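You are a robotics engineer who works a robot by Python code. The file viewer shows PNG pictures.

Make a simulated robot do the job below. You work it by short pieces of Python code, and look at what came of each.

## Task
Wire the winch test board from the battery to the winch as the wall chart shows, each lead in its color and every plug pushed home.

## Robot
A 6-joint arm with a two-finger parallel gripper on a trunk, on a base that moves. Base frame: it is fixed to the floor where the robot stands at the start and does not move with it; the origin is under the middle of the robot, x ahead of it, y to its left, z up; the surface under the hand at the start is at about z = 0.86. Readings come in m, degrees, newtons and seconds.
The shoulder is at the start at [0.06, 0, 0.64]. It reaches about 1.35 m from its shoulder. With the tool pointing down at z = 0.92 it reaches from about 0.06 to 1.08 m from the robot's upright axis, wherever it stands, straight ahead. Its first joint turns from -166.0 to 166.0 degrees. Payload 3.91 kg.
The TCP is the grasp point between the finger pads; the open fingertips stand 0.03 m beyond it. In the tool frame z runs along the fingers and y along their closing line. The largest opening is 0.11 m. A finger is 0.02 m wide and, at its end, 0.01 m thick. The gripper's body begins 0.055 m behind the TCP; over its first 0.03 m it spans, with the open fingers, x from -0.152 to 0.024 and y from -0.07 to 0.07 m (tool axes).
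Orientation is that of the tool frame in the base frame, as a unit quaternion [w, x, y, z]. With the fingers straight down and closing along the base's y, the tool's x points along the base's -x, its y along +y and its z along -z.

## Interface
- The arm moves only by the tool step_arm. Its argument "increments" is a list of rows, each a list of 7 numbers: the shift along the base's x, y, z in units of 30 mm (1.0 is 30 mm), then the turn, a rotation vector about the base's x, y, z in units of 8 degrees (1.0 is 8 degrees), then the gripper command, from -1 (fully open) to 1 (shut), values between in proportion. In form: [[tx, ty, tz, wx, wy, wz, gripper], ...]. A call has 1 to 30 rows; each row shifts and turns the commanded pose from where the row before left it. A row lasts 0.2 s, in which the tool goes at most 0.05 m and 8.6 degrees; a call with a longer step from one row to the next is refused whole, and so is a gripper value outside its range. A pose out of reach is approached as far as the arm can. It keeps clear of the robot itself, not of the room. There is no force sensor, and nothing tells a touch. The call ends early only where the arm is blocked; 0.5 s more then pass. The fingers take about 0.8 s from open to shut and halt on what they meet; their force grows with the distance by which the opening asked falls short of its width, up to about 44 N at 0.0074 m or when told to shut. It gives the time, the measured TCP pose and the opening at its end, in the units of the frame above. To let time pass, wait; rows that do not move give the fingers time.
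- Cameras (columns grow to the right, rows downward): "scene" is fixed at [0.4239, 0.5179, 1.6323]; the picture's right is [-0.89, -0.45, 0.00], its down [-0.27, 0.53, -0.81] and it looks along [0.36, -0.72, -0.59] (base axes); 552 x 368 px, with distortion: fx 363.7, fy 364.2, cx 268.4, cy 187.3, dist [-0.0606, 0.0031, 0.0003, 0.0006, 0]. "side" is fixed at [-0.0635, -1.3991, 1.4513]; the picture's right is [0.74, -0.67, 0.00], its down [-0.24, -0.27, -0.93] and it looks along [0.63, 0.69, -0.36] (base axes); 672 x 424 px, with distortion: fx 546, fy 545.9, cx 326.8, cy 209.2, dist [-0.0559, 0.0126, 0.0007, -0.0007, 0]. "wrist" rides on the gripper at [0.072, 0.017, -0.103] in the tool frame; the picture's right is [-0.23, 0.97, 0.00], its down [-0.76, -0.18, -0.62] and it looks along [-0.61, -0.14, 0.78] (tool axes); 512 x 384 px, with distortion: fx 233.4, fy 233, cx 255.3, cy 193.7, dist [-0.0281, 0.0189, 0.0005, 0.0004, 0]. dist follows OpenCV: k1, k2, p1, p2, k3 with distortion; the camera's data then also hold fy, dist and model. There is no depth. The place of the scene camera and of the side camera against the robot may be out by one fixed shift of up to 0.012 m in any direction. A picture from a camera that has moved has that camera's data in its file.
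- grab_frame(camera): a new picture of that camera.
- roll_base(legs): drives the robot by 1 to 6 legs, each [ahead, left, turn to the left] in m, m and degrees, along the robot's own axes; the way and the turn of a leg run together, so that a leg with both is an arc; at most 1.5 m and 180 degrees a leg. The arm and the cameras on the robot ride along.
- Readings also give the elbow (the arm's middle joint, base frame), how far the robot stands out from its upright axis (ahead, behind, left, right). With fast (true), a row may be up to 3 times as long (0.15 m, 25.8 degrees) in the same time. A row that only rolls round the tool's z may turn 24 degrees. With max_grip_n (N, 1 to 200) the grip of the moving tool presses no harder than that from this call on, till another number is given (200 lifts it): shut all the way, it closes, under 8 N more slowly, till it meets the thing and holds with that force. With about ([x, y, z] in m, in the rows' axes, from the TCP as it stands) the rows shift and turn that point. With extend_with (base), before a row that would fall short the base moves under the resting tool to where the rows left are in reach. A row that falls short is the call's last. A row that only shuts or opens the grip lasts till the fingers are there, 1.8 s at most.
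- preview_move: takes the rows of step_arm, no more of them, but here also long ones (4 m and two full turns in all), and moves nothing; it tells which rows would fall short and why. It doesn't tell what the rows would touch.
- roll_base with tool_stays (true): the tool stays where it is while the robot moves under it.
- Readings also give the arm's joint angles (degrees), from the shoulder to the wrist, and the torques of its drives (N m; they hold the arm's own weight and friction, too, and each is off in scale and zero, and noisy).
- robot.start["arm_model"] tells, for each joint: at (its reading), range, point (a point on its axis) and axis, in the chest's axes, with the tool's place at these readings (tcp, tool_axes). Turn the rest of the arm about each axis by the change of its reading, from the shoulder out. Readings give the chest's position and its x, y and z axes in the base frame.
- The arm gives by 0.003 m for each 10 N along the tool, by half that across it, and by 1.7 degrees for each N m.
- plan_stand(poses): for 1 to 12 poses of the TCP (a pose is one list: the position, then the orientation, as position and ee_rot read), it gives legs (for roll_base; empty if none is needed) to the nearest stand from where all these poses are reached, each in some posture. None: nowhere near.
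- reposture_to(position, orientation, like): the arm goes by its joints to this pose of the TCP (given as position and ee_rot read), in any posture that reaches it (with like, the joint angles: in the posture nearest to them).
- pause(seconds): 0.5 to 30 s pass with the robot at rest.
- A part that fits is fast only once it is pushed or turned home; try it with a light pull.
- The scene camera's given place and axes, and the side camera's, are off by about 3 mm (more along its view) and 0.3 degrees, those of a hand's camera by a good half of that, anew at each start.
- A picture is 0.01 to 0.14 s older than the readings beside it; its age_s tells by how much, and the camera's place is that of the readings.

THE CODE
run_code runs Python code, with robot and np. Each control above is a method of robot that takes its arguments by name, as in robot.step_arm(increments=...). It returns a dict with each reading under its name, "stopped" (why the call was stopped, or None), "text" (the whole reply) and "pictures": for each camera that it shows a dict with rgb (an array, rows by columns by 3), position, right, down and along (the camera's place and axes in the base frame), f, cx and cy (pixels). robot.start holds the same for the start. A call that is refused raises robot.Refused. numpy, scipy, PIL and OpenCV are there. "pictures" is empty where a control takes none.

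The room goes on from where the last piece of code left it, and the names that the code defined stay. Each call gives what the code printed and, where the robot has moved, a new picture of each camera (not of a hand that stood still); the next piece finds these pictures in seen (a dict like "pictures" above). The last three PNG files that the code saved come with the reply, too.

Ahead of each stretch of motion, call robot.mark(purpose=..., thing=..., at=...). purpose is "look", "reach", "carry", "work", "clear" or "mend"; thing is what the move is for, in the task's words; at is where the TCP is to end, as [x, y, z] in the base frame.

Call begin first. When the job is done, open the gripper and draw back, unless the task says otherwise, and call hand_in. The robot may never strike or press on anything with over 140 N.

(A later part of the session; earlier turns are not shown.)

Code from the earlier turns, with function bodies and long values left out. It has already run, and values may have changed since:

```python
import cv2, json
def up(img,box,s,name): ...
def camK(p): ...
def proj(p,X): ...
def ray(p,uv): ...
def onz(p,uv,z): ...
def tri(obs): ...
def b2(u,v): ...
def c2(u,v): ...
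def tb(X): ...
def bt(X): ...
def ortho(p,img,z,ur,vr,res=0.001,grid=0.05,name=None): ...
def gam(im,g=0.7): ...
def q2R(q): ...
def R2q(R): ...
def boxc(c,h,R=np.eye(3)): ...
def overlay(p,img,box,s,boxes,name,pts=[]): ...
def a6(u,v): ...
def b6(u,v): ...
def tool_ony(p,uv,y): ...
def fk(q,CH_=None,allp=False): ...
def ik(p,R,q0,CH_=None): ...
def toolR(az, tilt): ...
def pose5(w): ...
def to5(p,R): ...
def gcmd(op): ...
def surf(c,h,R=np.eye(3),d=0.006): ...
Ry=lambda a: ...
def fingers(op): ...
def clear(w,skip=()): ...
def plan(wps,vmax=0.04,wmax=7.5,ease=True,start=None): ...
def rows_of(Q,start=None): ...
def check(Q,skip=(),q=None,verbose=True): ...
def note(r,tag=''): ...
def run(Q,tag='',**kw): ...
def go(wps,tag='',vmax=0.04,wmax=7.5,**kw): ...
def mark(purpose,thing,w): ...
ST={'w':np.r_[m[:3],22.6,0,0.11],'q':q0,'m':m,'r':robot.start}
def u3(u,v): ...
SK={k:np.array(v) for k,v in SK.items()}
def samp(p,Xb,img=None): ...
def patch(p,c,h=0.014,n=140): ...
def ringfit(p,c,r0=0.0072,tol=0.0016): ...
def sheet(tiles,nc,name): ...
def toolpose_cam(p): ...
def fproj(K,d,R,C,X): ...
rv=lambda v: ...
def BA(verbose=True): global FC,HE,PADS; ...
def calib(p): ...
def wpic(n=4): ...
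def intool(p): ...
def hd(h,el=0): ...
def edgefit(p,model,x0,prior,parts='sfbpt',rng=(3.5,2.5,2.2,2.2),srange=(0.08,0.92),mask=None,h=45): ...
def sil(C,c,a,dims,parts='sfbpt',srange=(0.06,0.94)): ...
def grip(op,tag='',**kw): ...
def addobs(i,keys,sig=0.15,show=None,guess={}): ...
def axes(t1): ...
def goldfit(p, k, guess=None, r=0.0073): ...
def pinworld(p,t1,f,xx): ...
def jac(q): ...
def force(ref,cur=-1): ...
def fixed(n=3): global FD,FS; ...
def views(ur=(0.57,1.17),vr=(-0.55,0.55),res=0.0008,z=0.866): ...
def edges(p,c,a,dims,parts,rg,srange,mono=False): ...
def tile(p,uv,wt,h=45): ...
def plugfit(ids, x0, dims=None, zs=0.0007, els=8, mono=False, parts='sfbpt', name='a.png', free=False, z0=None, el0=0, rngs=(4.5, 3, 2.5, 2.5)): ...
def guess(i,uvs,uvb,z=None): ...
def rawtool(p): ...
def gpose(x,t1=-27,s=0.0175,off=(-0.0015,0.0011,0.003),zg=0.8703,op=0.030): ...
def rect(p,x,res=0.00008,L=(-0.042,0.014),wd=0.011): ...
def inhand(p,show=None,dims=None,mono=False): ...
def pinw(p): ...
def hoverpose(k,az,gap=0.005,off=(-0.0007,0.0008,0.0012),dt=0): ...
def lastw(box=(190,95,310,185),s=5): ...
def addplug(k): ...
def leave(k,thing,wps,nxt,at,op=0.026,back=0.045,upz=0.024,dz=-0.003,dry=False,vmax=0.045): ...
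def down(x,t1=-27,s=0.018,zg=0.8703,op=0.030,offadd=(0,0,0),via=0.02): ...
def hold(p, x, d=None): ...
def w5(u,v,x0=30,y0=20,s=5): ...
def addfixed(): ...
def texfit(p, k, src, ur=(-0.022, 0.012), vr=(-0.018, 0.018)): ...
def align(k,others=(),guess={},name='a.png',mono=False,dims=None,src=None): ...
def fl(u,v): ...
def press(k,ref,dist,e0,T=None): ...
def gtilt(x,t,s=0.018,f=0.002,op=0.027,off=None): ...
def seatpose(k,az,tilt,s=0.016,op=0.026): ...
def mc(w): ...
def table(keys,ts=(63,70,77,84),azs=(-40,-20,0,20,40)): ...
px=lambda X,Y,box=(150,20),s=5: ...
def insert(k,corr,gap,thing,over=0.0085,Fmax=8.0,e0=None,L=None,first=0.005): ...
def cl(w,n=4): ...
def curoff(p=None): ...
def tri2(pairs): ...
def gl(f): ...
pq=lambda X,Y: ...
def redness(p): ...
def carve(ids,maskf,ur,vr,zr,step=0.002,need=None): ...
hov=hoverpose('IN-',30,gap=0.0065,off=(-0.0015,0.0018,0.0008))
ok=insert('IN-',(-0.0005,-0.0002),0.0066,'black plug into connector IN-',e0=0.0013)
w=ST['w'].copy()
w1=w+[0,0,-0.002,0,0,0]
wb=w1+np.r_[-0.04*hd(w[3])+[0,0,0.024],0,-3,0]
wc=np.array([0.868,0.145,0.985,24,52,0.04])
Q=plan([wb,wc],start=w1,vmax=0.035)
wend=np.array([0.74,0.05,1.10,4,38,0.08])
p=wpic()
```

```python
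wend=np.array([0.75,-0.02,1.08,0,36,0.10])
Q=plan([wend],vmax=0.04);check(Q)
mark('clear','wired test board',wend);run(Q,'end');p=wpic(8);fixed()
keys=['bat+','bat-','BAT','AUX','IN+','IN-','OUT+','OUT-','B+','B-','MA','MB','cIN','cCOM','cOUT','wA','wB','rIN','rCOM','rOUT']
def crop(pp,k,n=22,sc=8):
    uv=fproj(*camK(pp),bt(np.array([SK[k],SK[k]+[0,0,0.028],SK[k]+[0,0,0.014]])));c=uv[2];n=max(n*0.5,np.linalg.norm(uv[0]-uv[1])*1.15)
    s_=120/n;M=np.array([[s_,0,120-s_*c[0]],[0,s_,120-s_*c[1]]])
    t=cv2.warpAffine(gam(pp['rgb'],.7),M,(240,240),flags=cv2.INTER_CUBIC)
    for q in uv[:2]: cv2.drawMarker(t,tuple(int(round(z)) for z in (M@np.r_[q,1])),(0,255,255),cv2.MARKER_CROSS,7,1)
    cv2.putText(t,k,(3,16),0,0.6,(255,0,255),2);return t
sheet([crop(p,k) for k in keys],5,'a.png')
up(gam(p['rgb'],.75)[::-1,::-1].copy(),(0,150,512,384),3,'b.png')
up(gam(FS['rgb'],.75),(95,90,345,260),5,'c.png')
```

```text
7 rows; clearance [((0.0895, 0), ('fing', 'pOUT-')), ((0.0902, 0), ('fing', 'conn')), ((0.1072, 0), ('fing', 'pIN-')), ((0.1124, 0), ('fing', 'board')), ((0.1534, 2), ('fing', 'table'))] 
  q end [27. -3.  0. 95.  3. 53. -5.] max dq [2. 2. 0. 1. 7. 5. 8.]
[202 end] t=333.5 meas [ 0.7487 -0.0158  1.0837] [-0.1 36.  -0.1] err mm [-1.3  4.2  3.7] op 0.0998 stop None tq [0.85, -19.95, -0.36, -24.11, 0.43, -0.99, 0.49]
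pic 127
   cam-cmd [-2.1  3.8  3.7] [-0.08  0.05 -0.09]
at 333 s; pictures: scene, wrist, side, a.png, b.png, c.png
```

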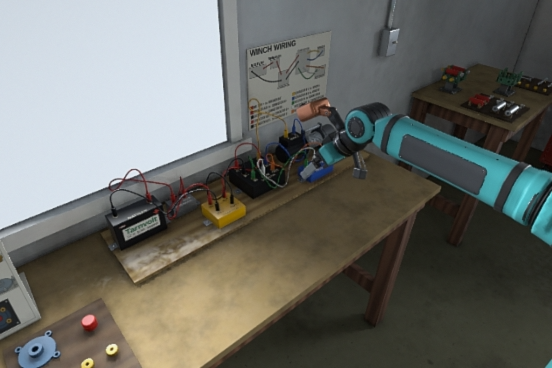

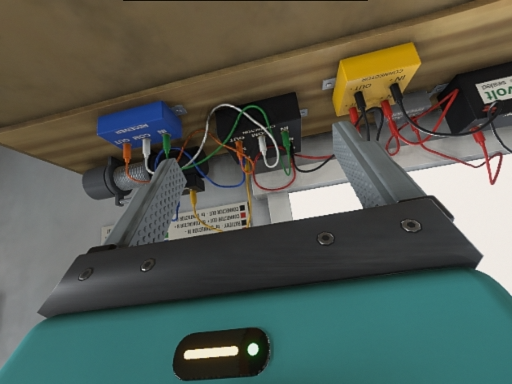

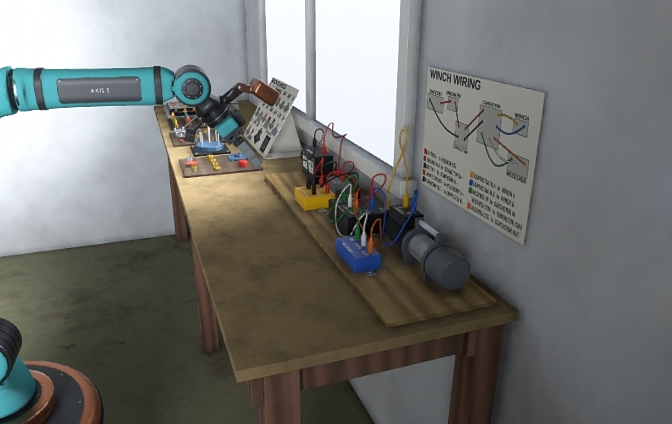

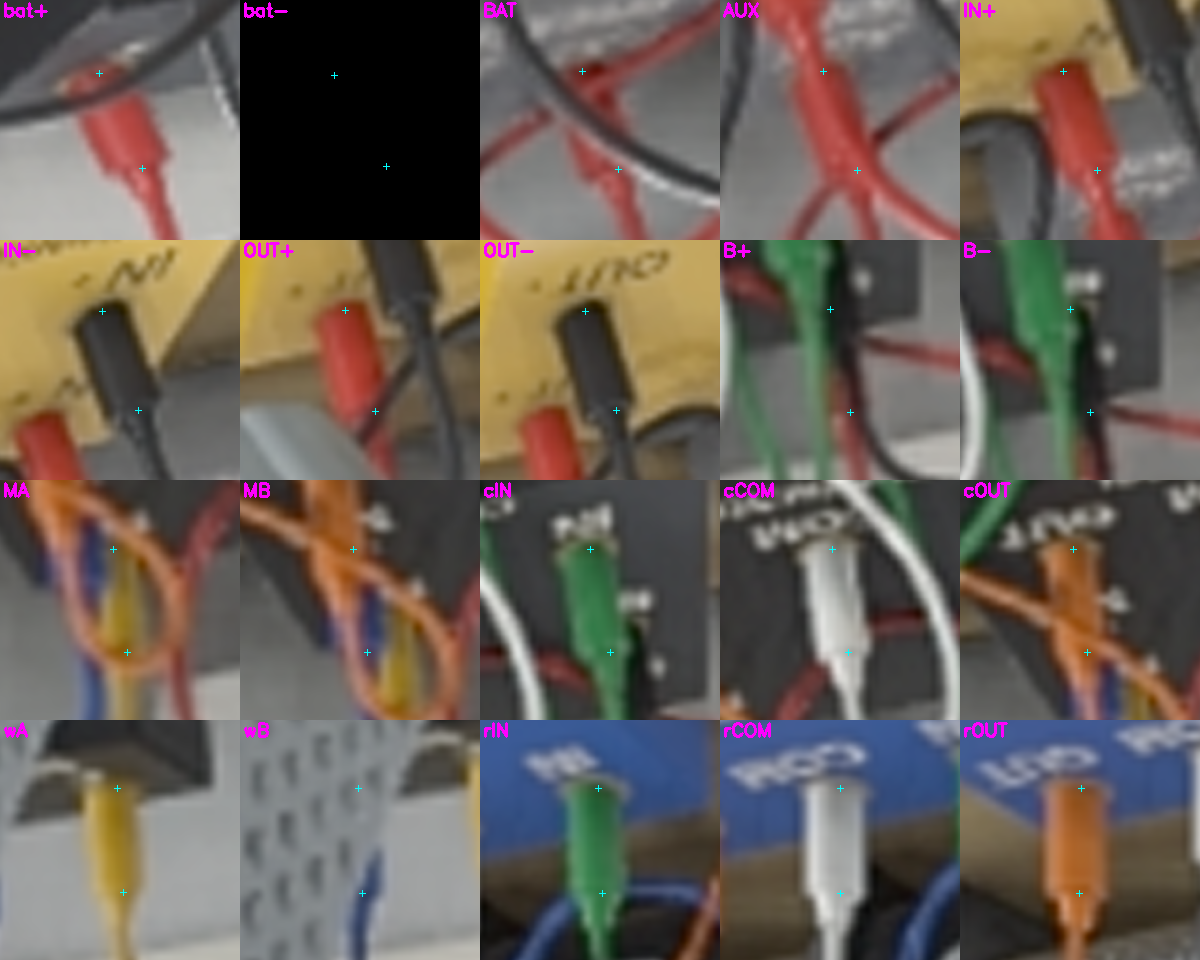

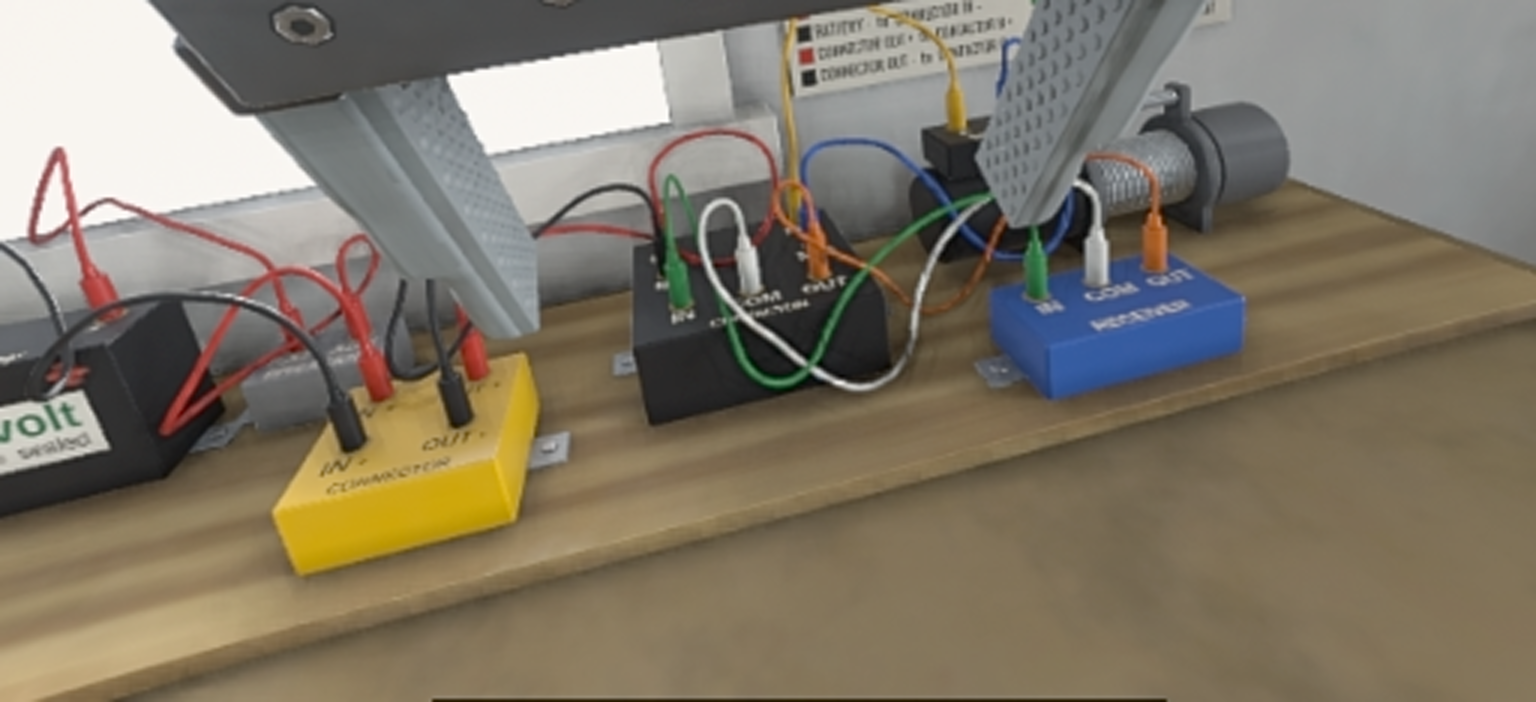

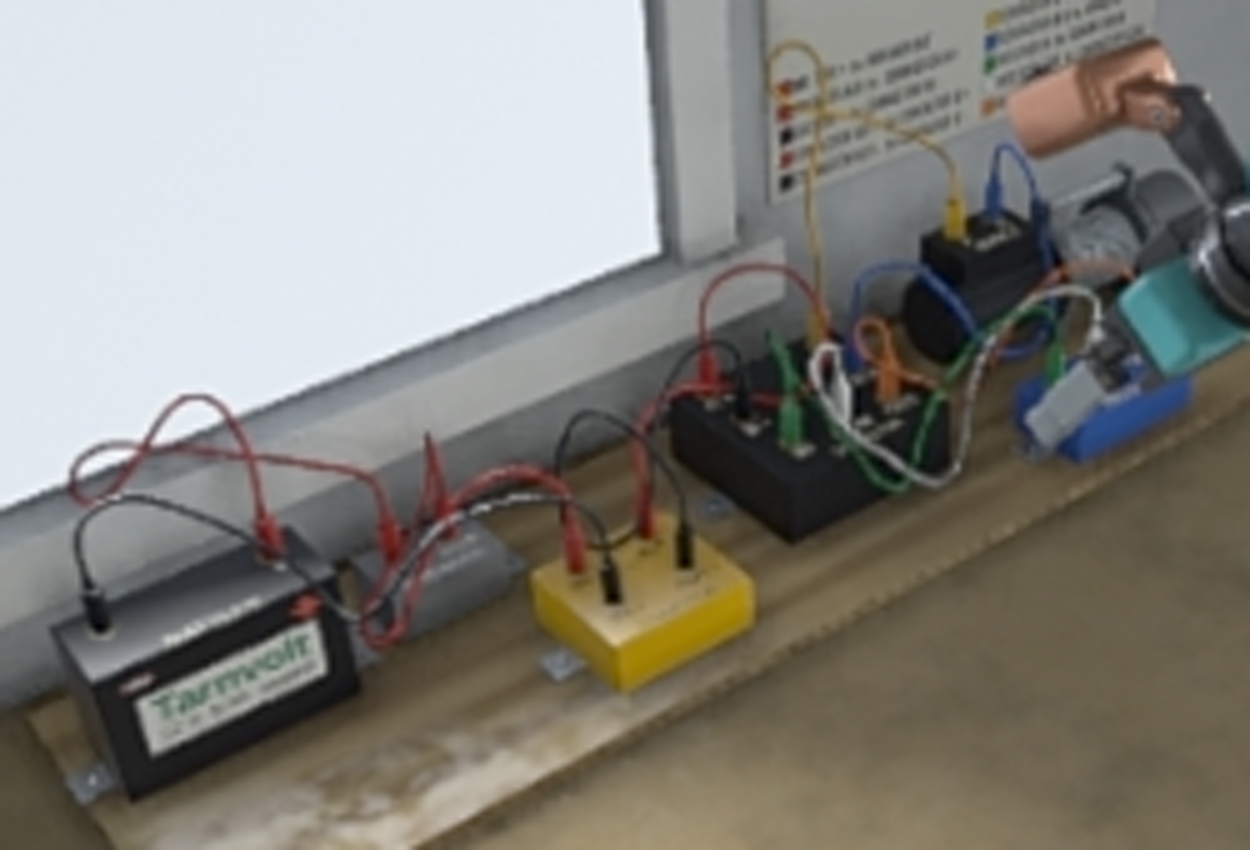

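```python
from PIL import Image
for cam in ["scene","wrist","side"]:
    r = robot.grab_frame(camera=cam)
    p = r["pictures"][cam]
    im = Image.fromarray(np.asarray(p["rgb"]).astype(np.uint8))
    im = im.resize((im.width*2, im.height*2), Image.LANCZOS)
    im.save(f"final_{cam}.png")
print(r["text"][:800])
```

```text
taken
at 333 s; pictures: final_scene.png, final_wrist.png, final_side.png
```

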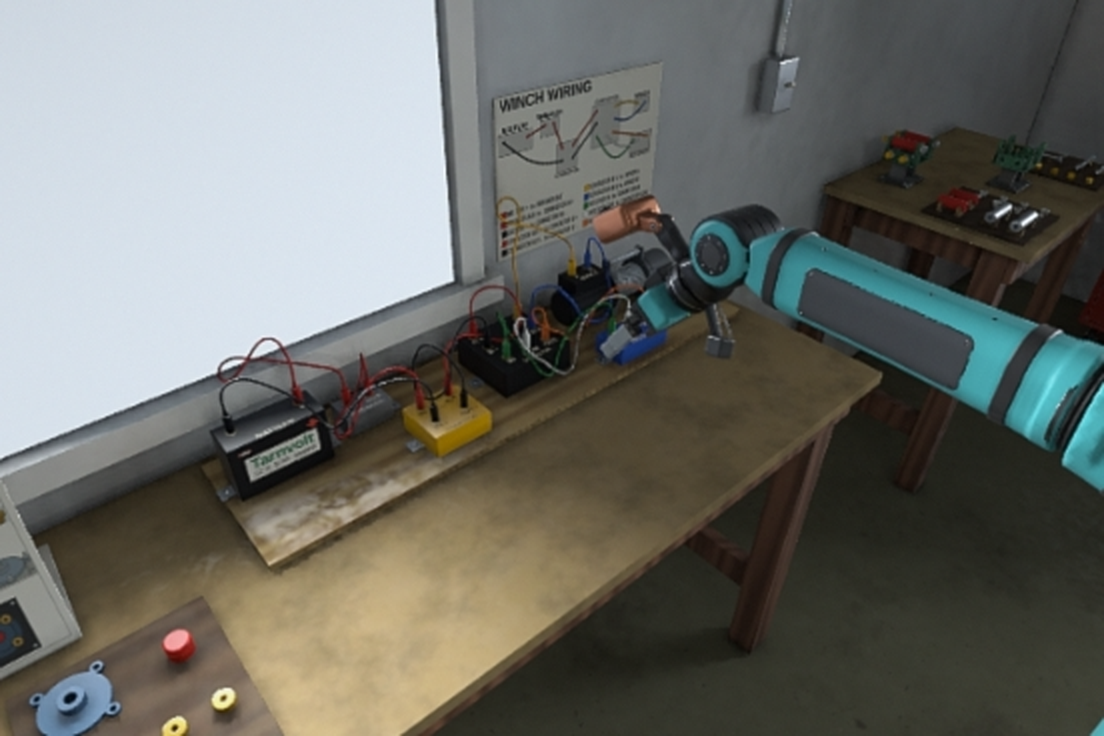

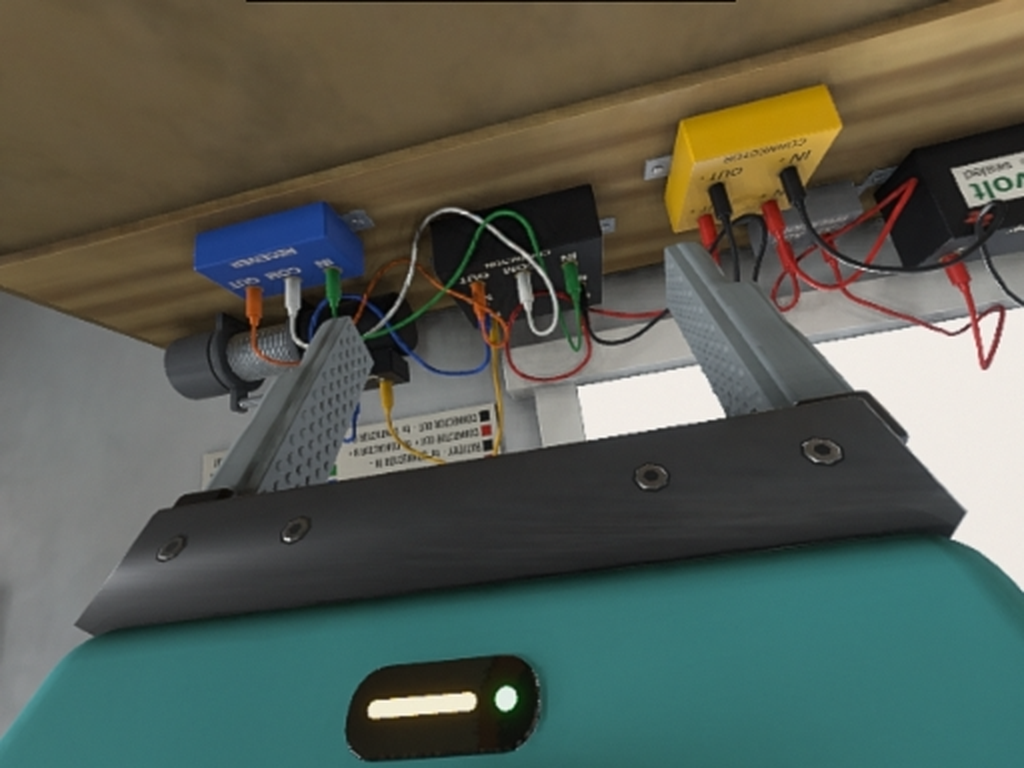

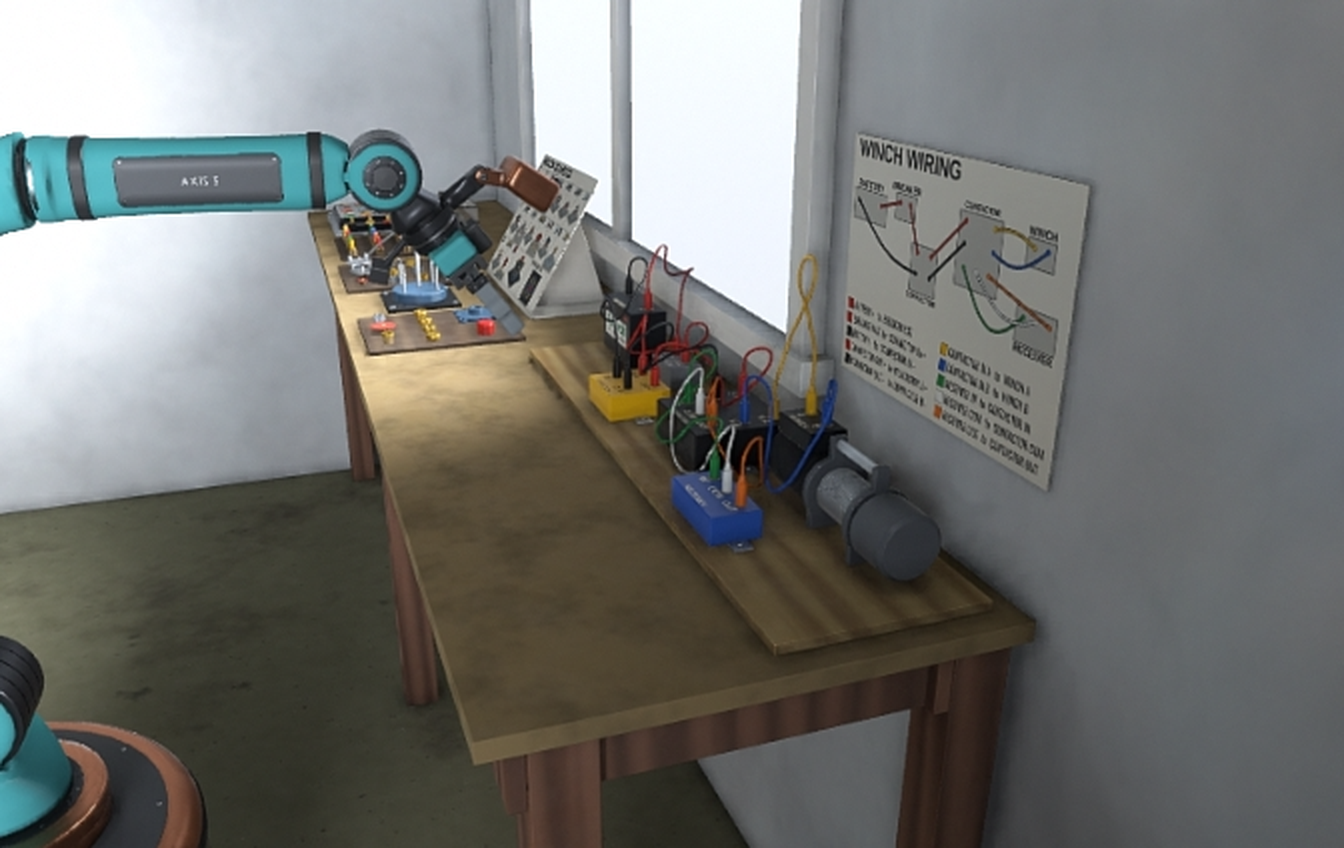

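Request:
hand_in()

```text
Handed in.
```

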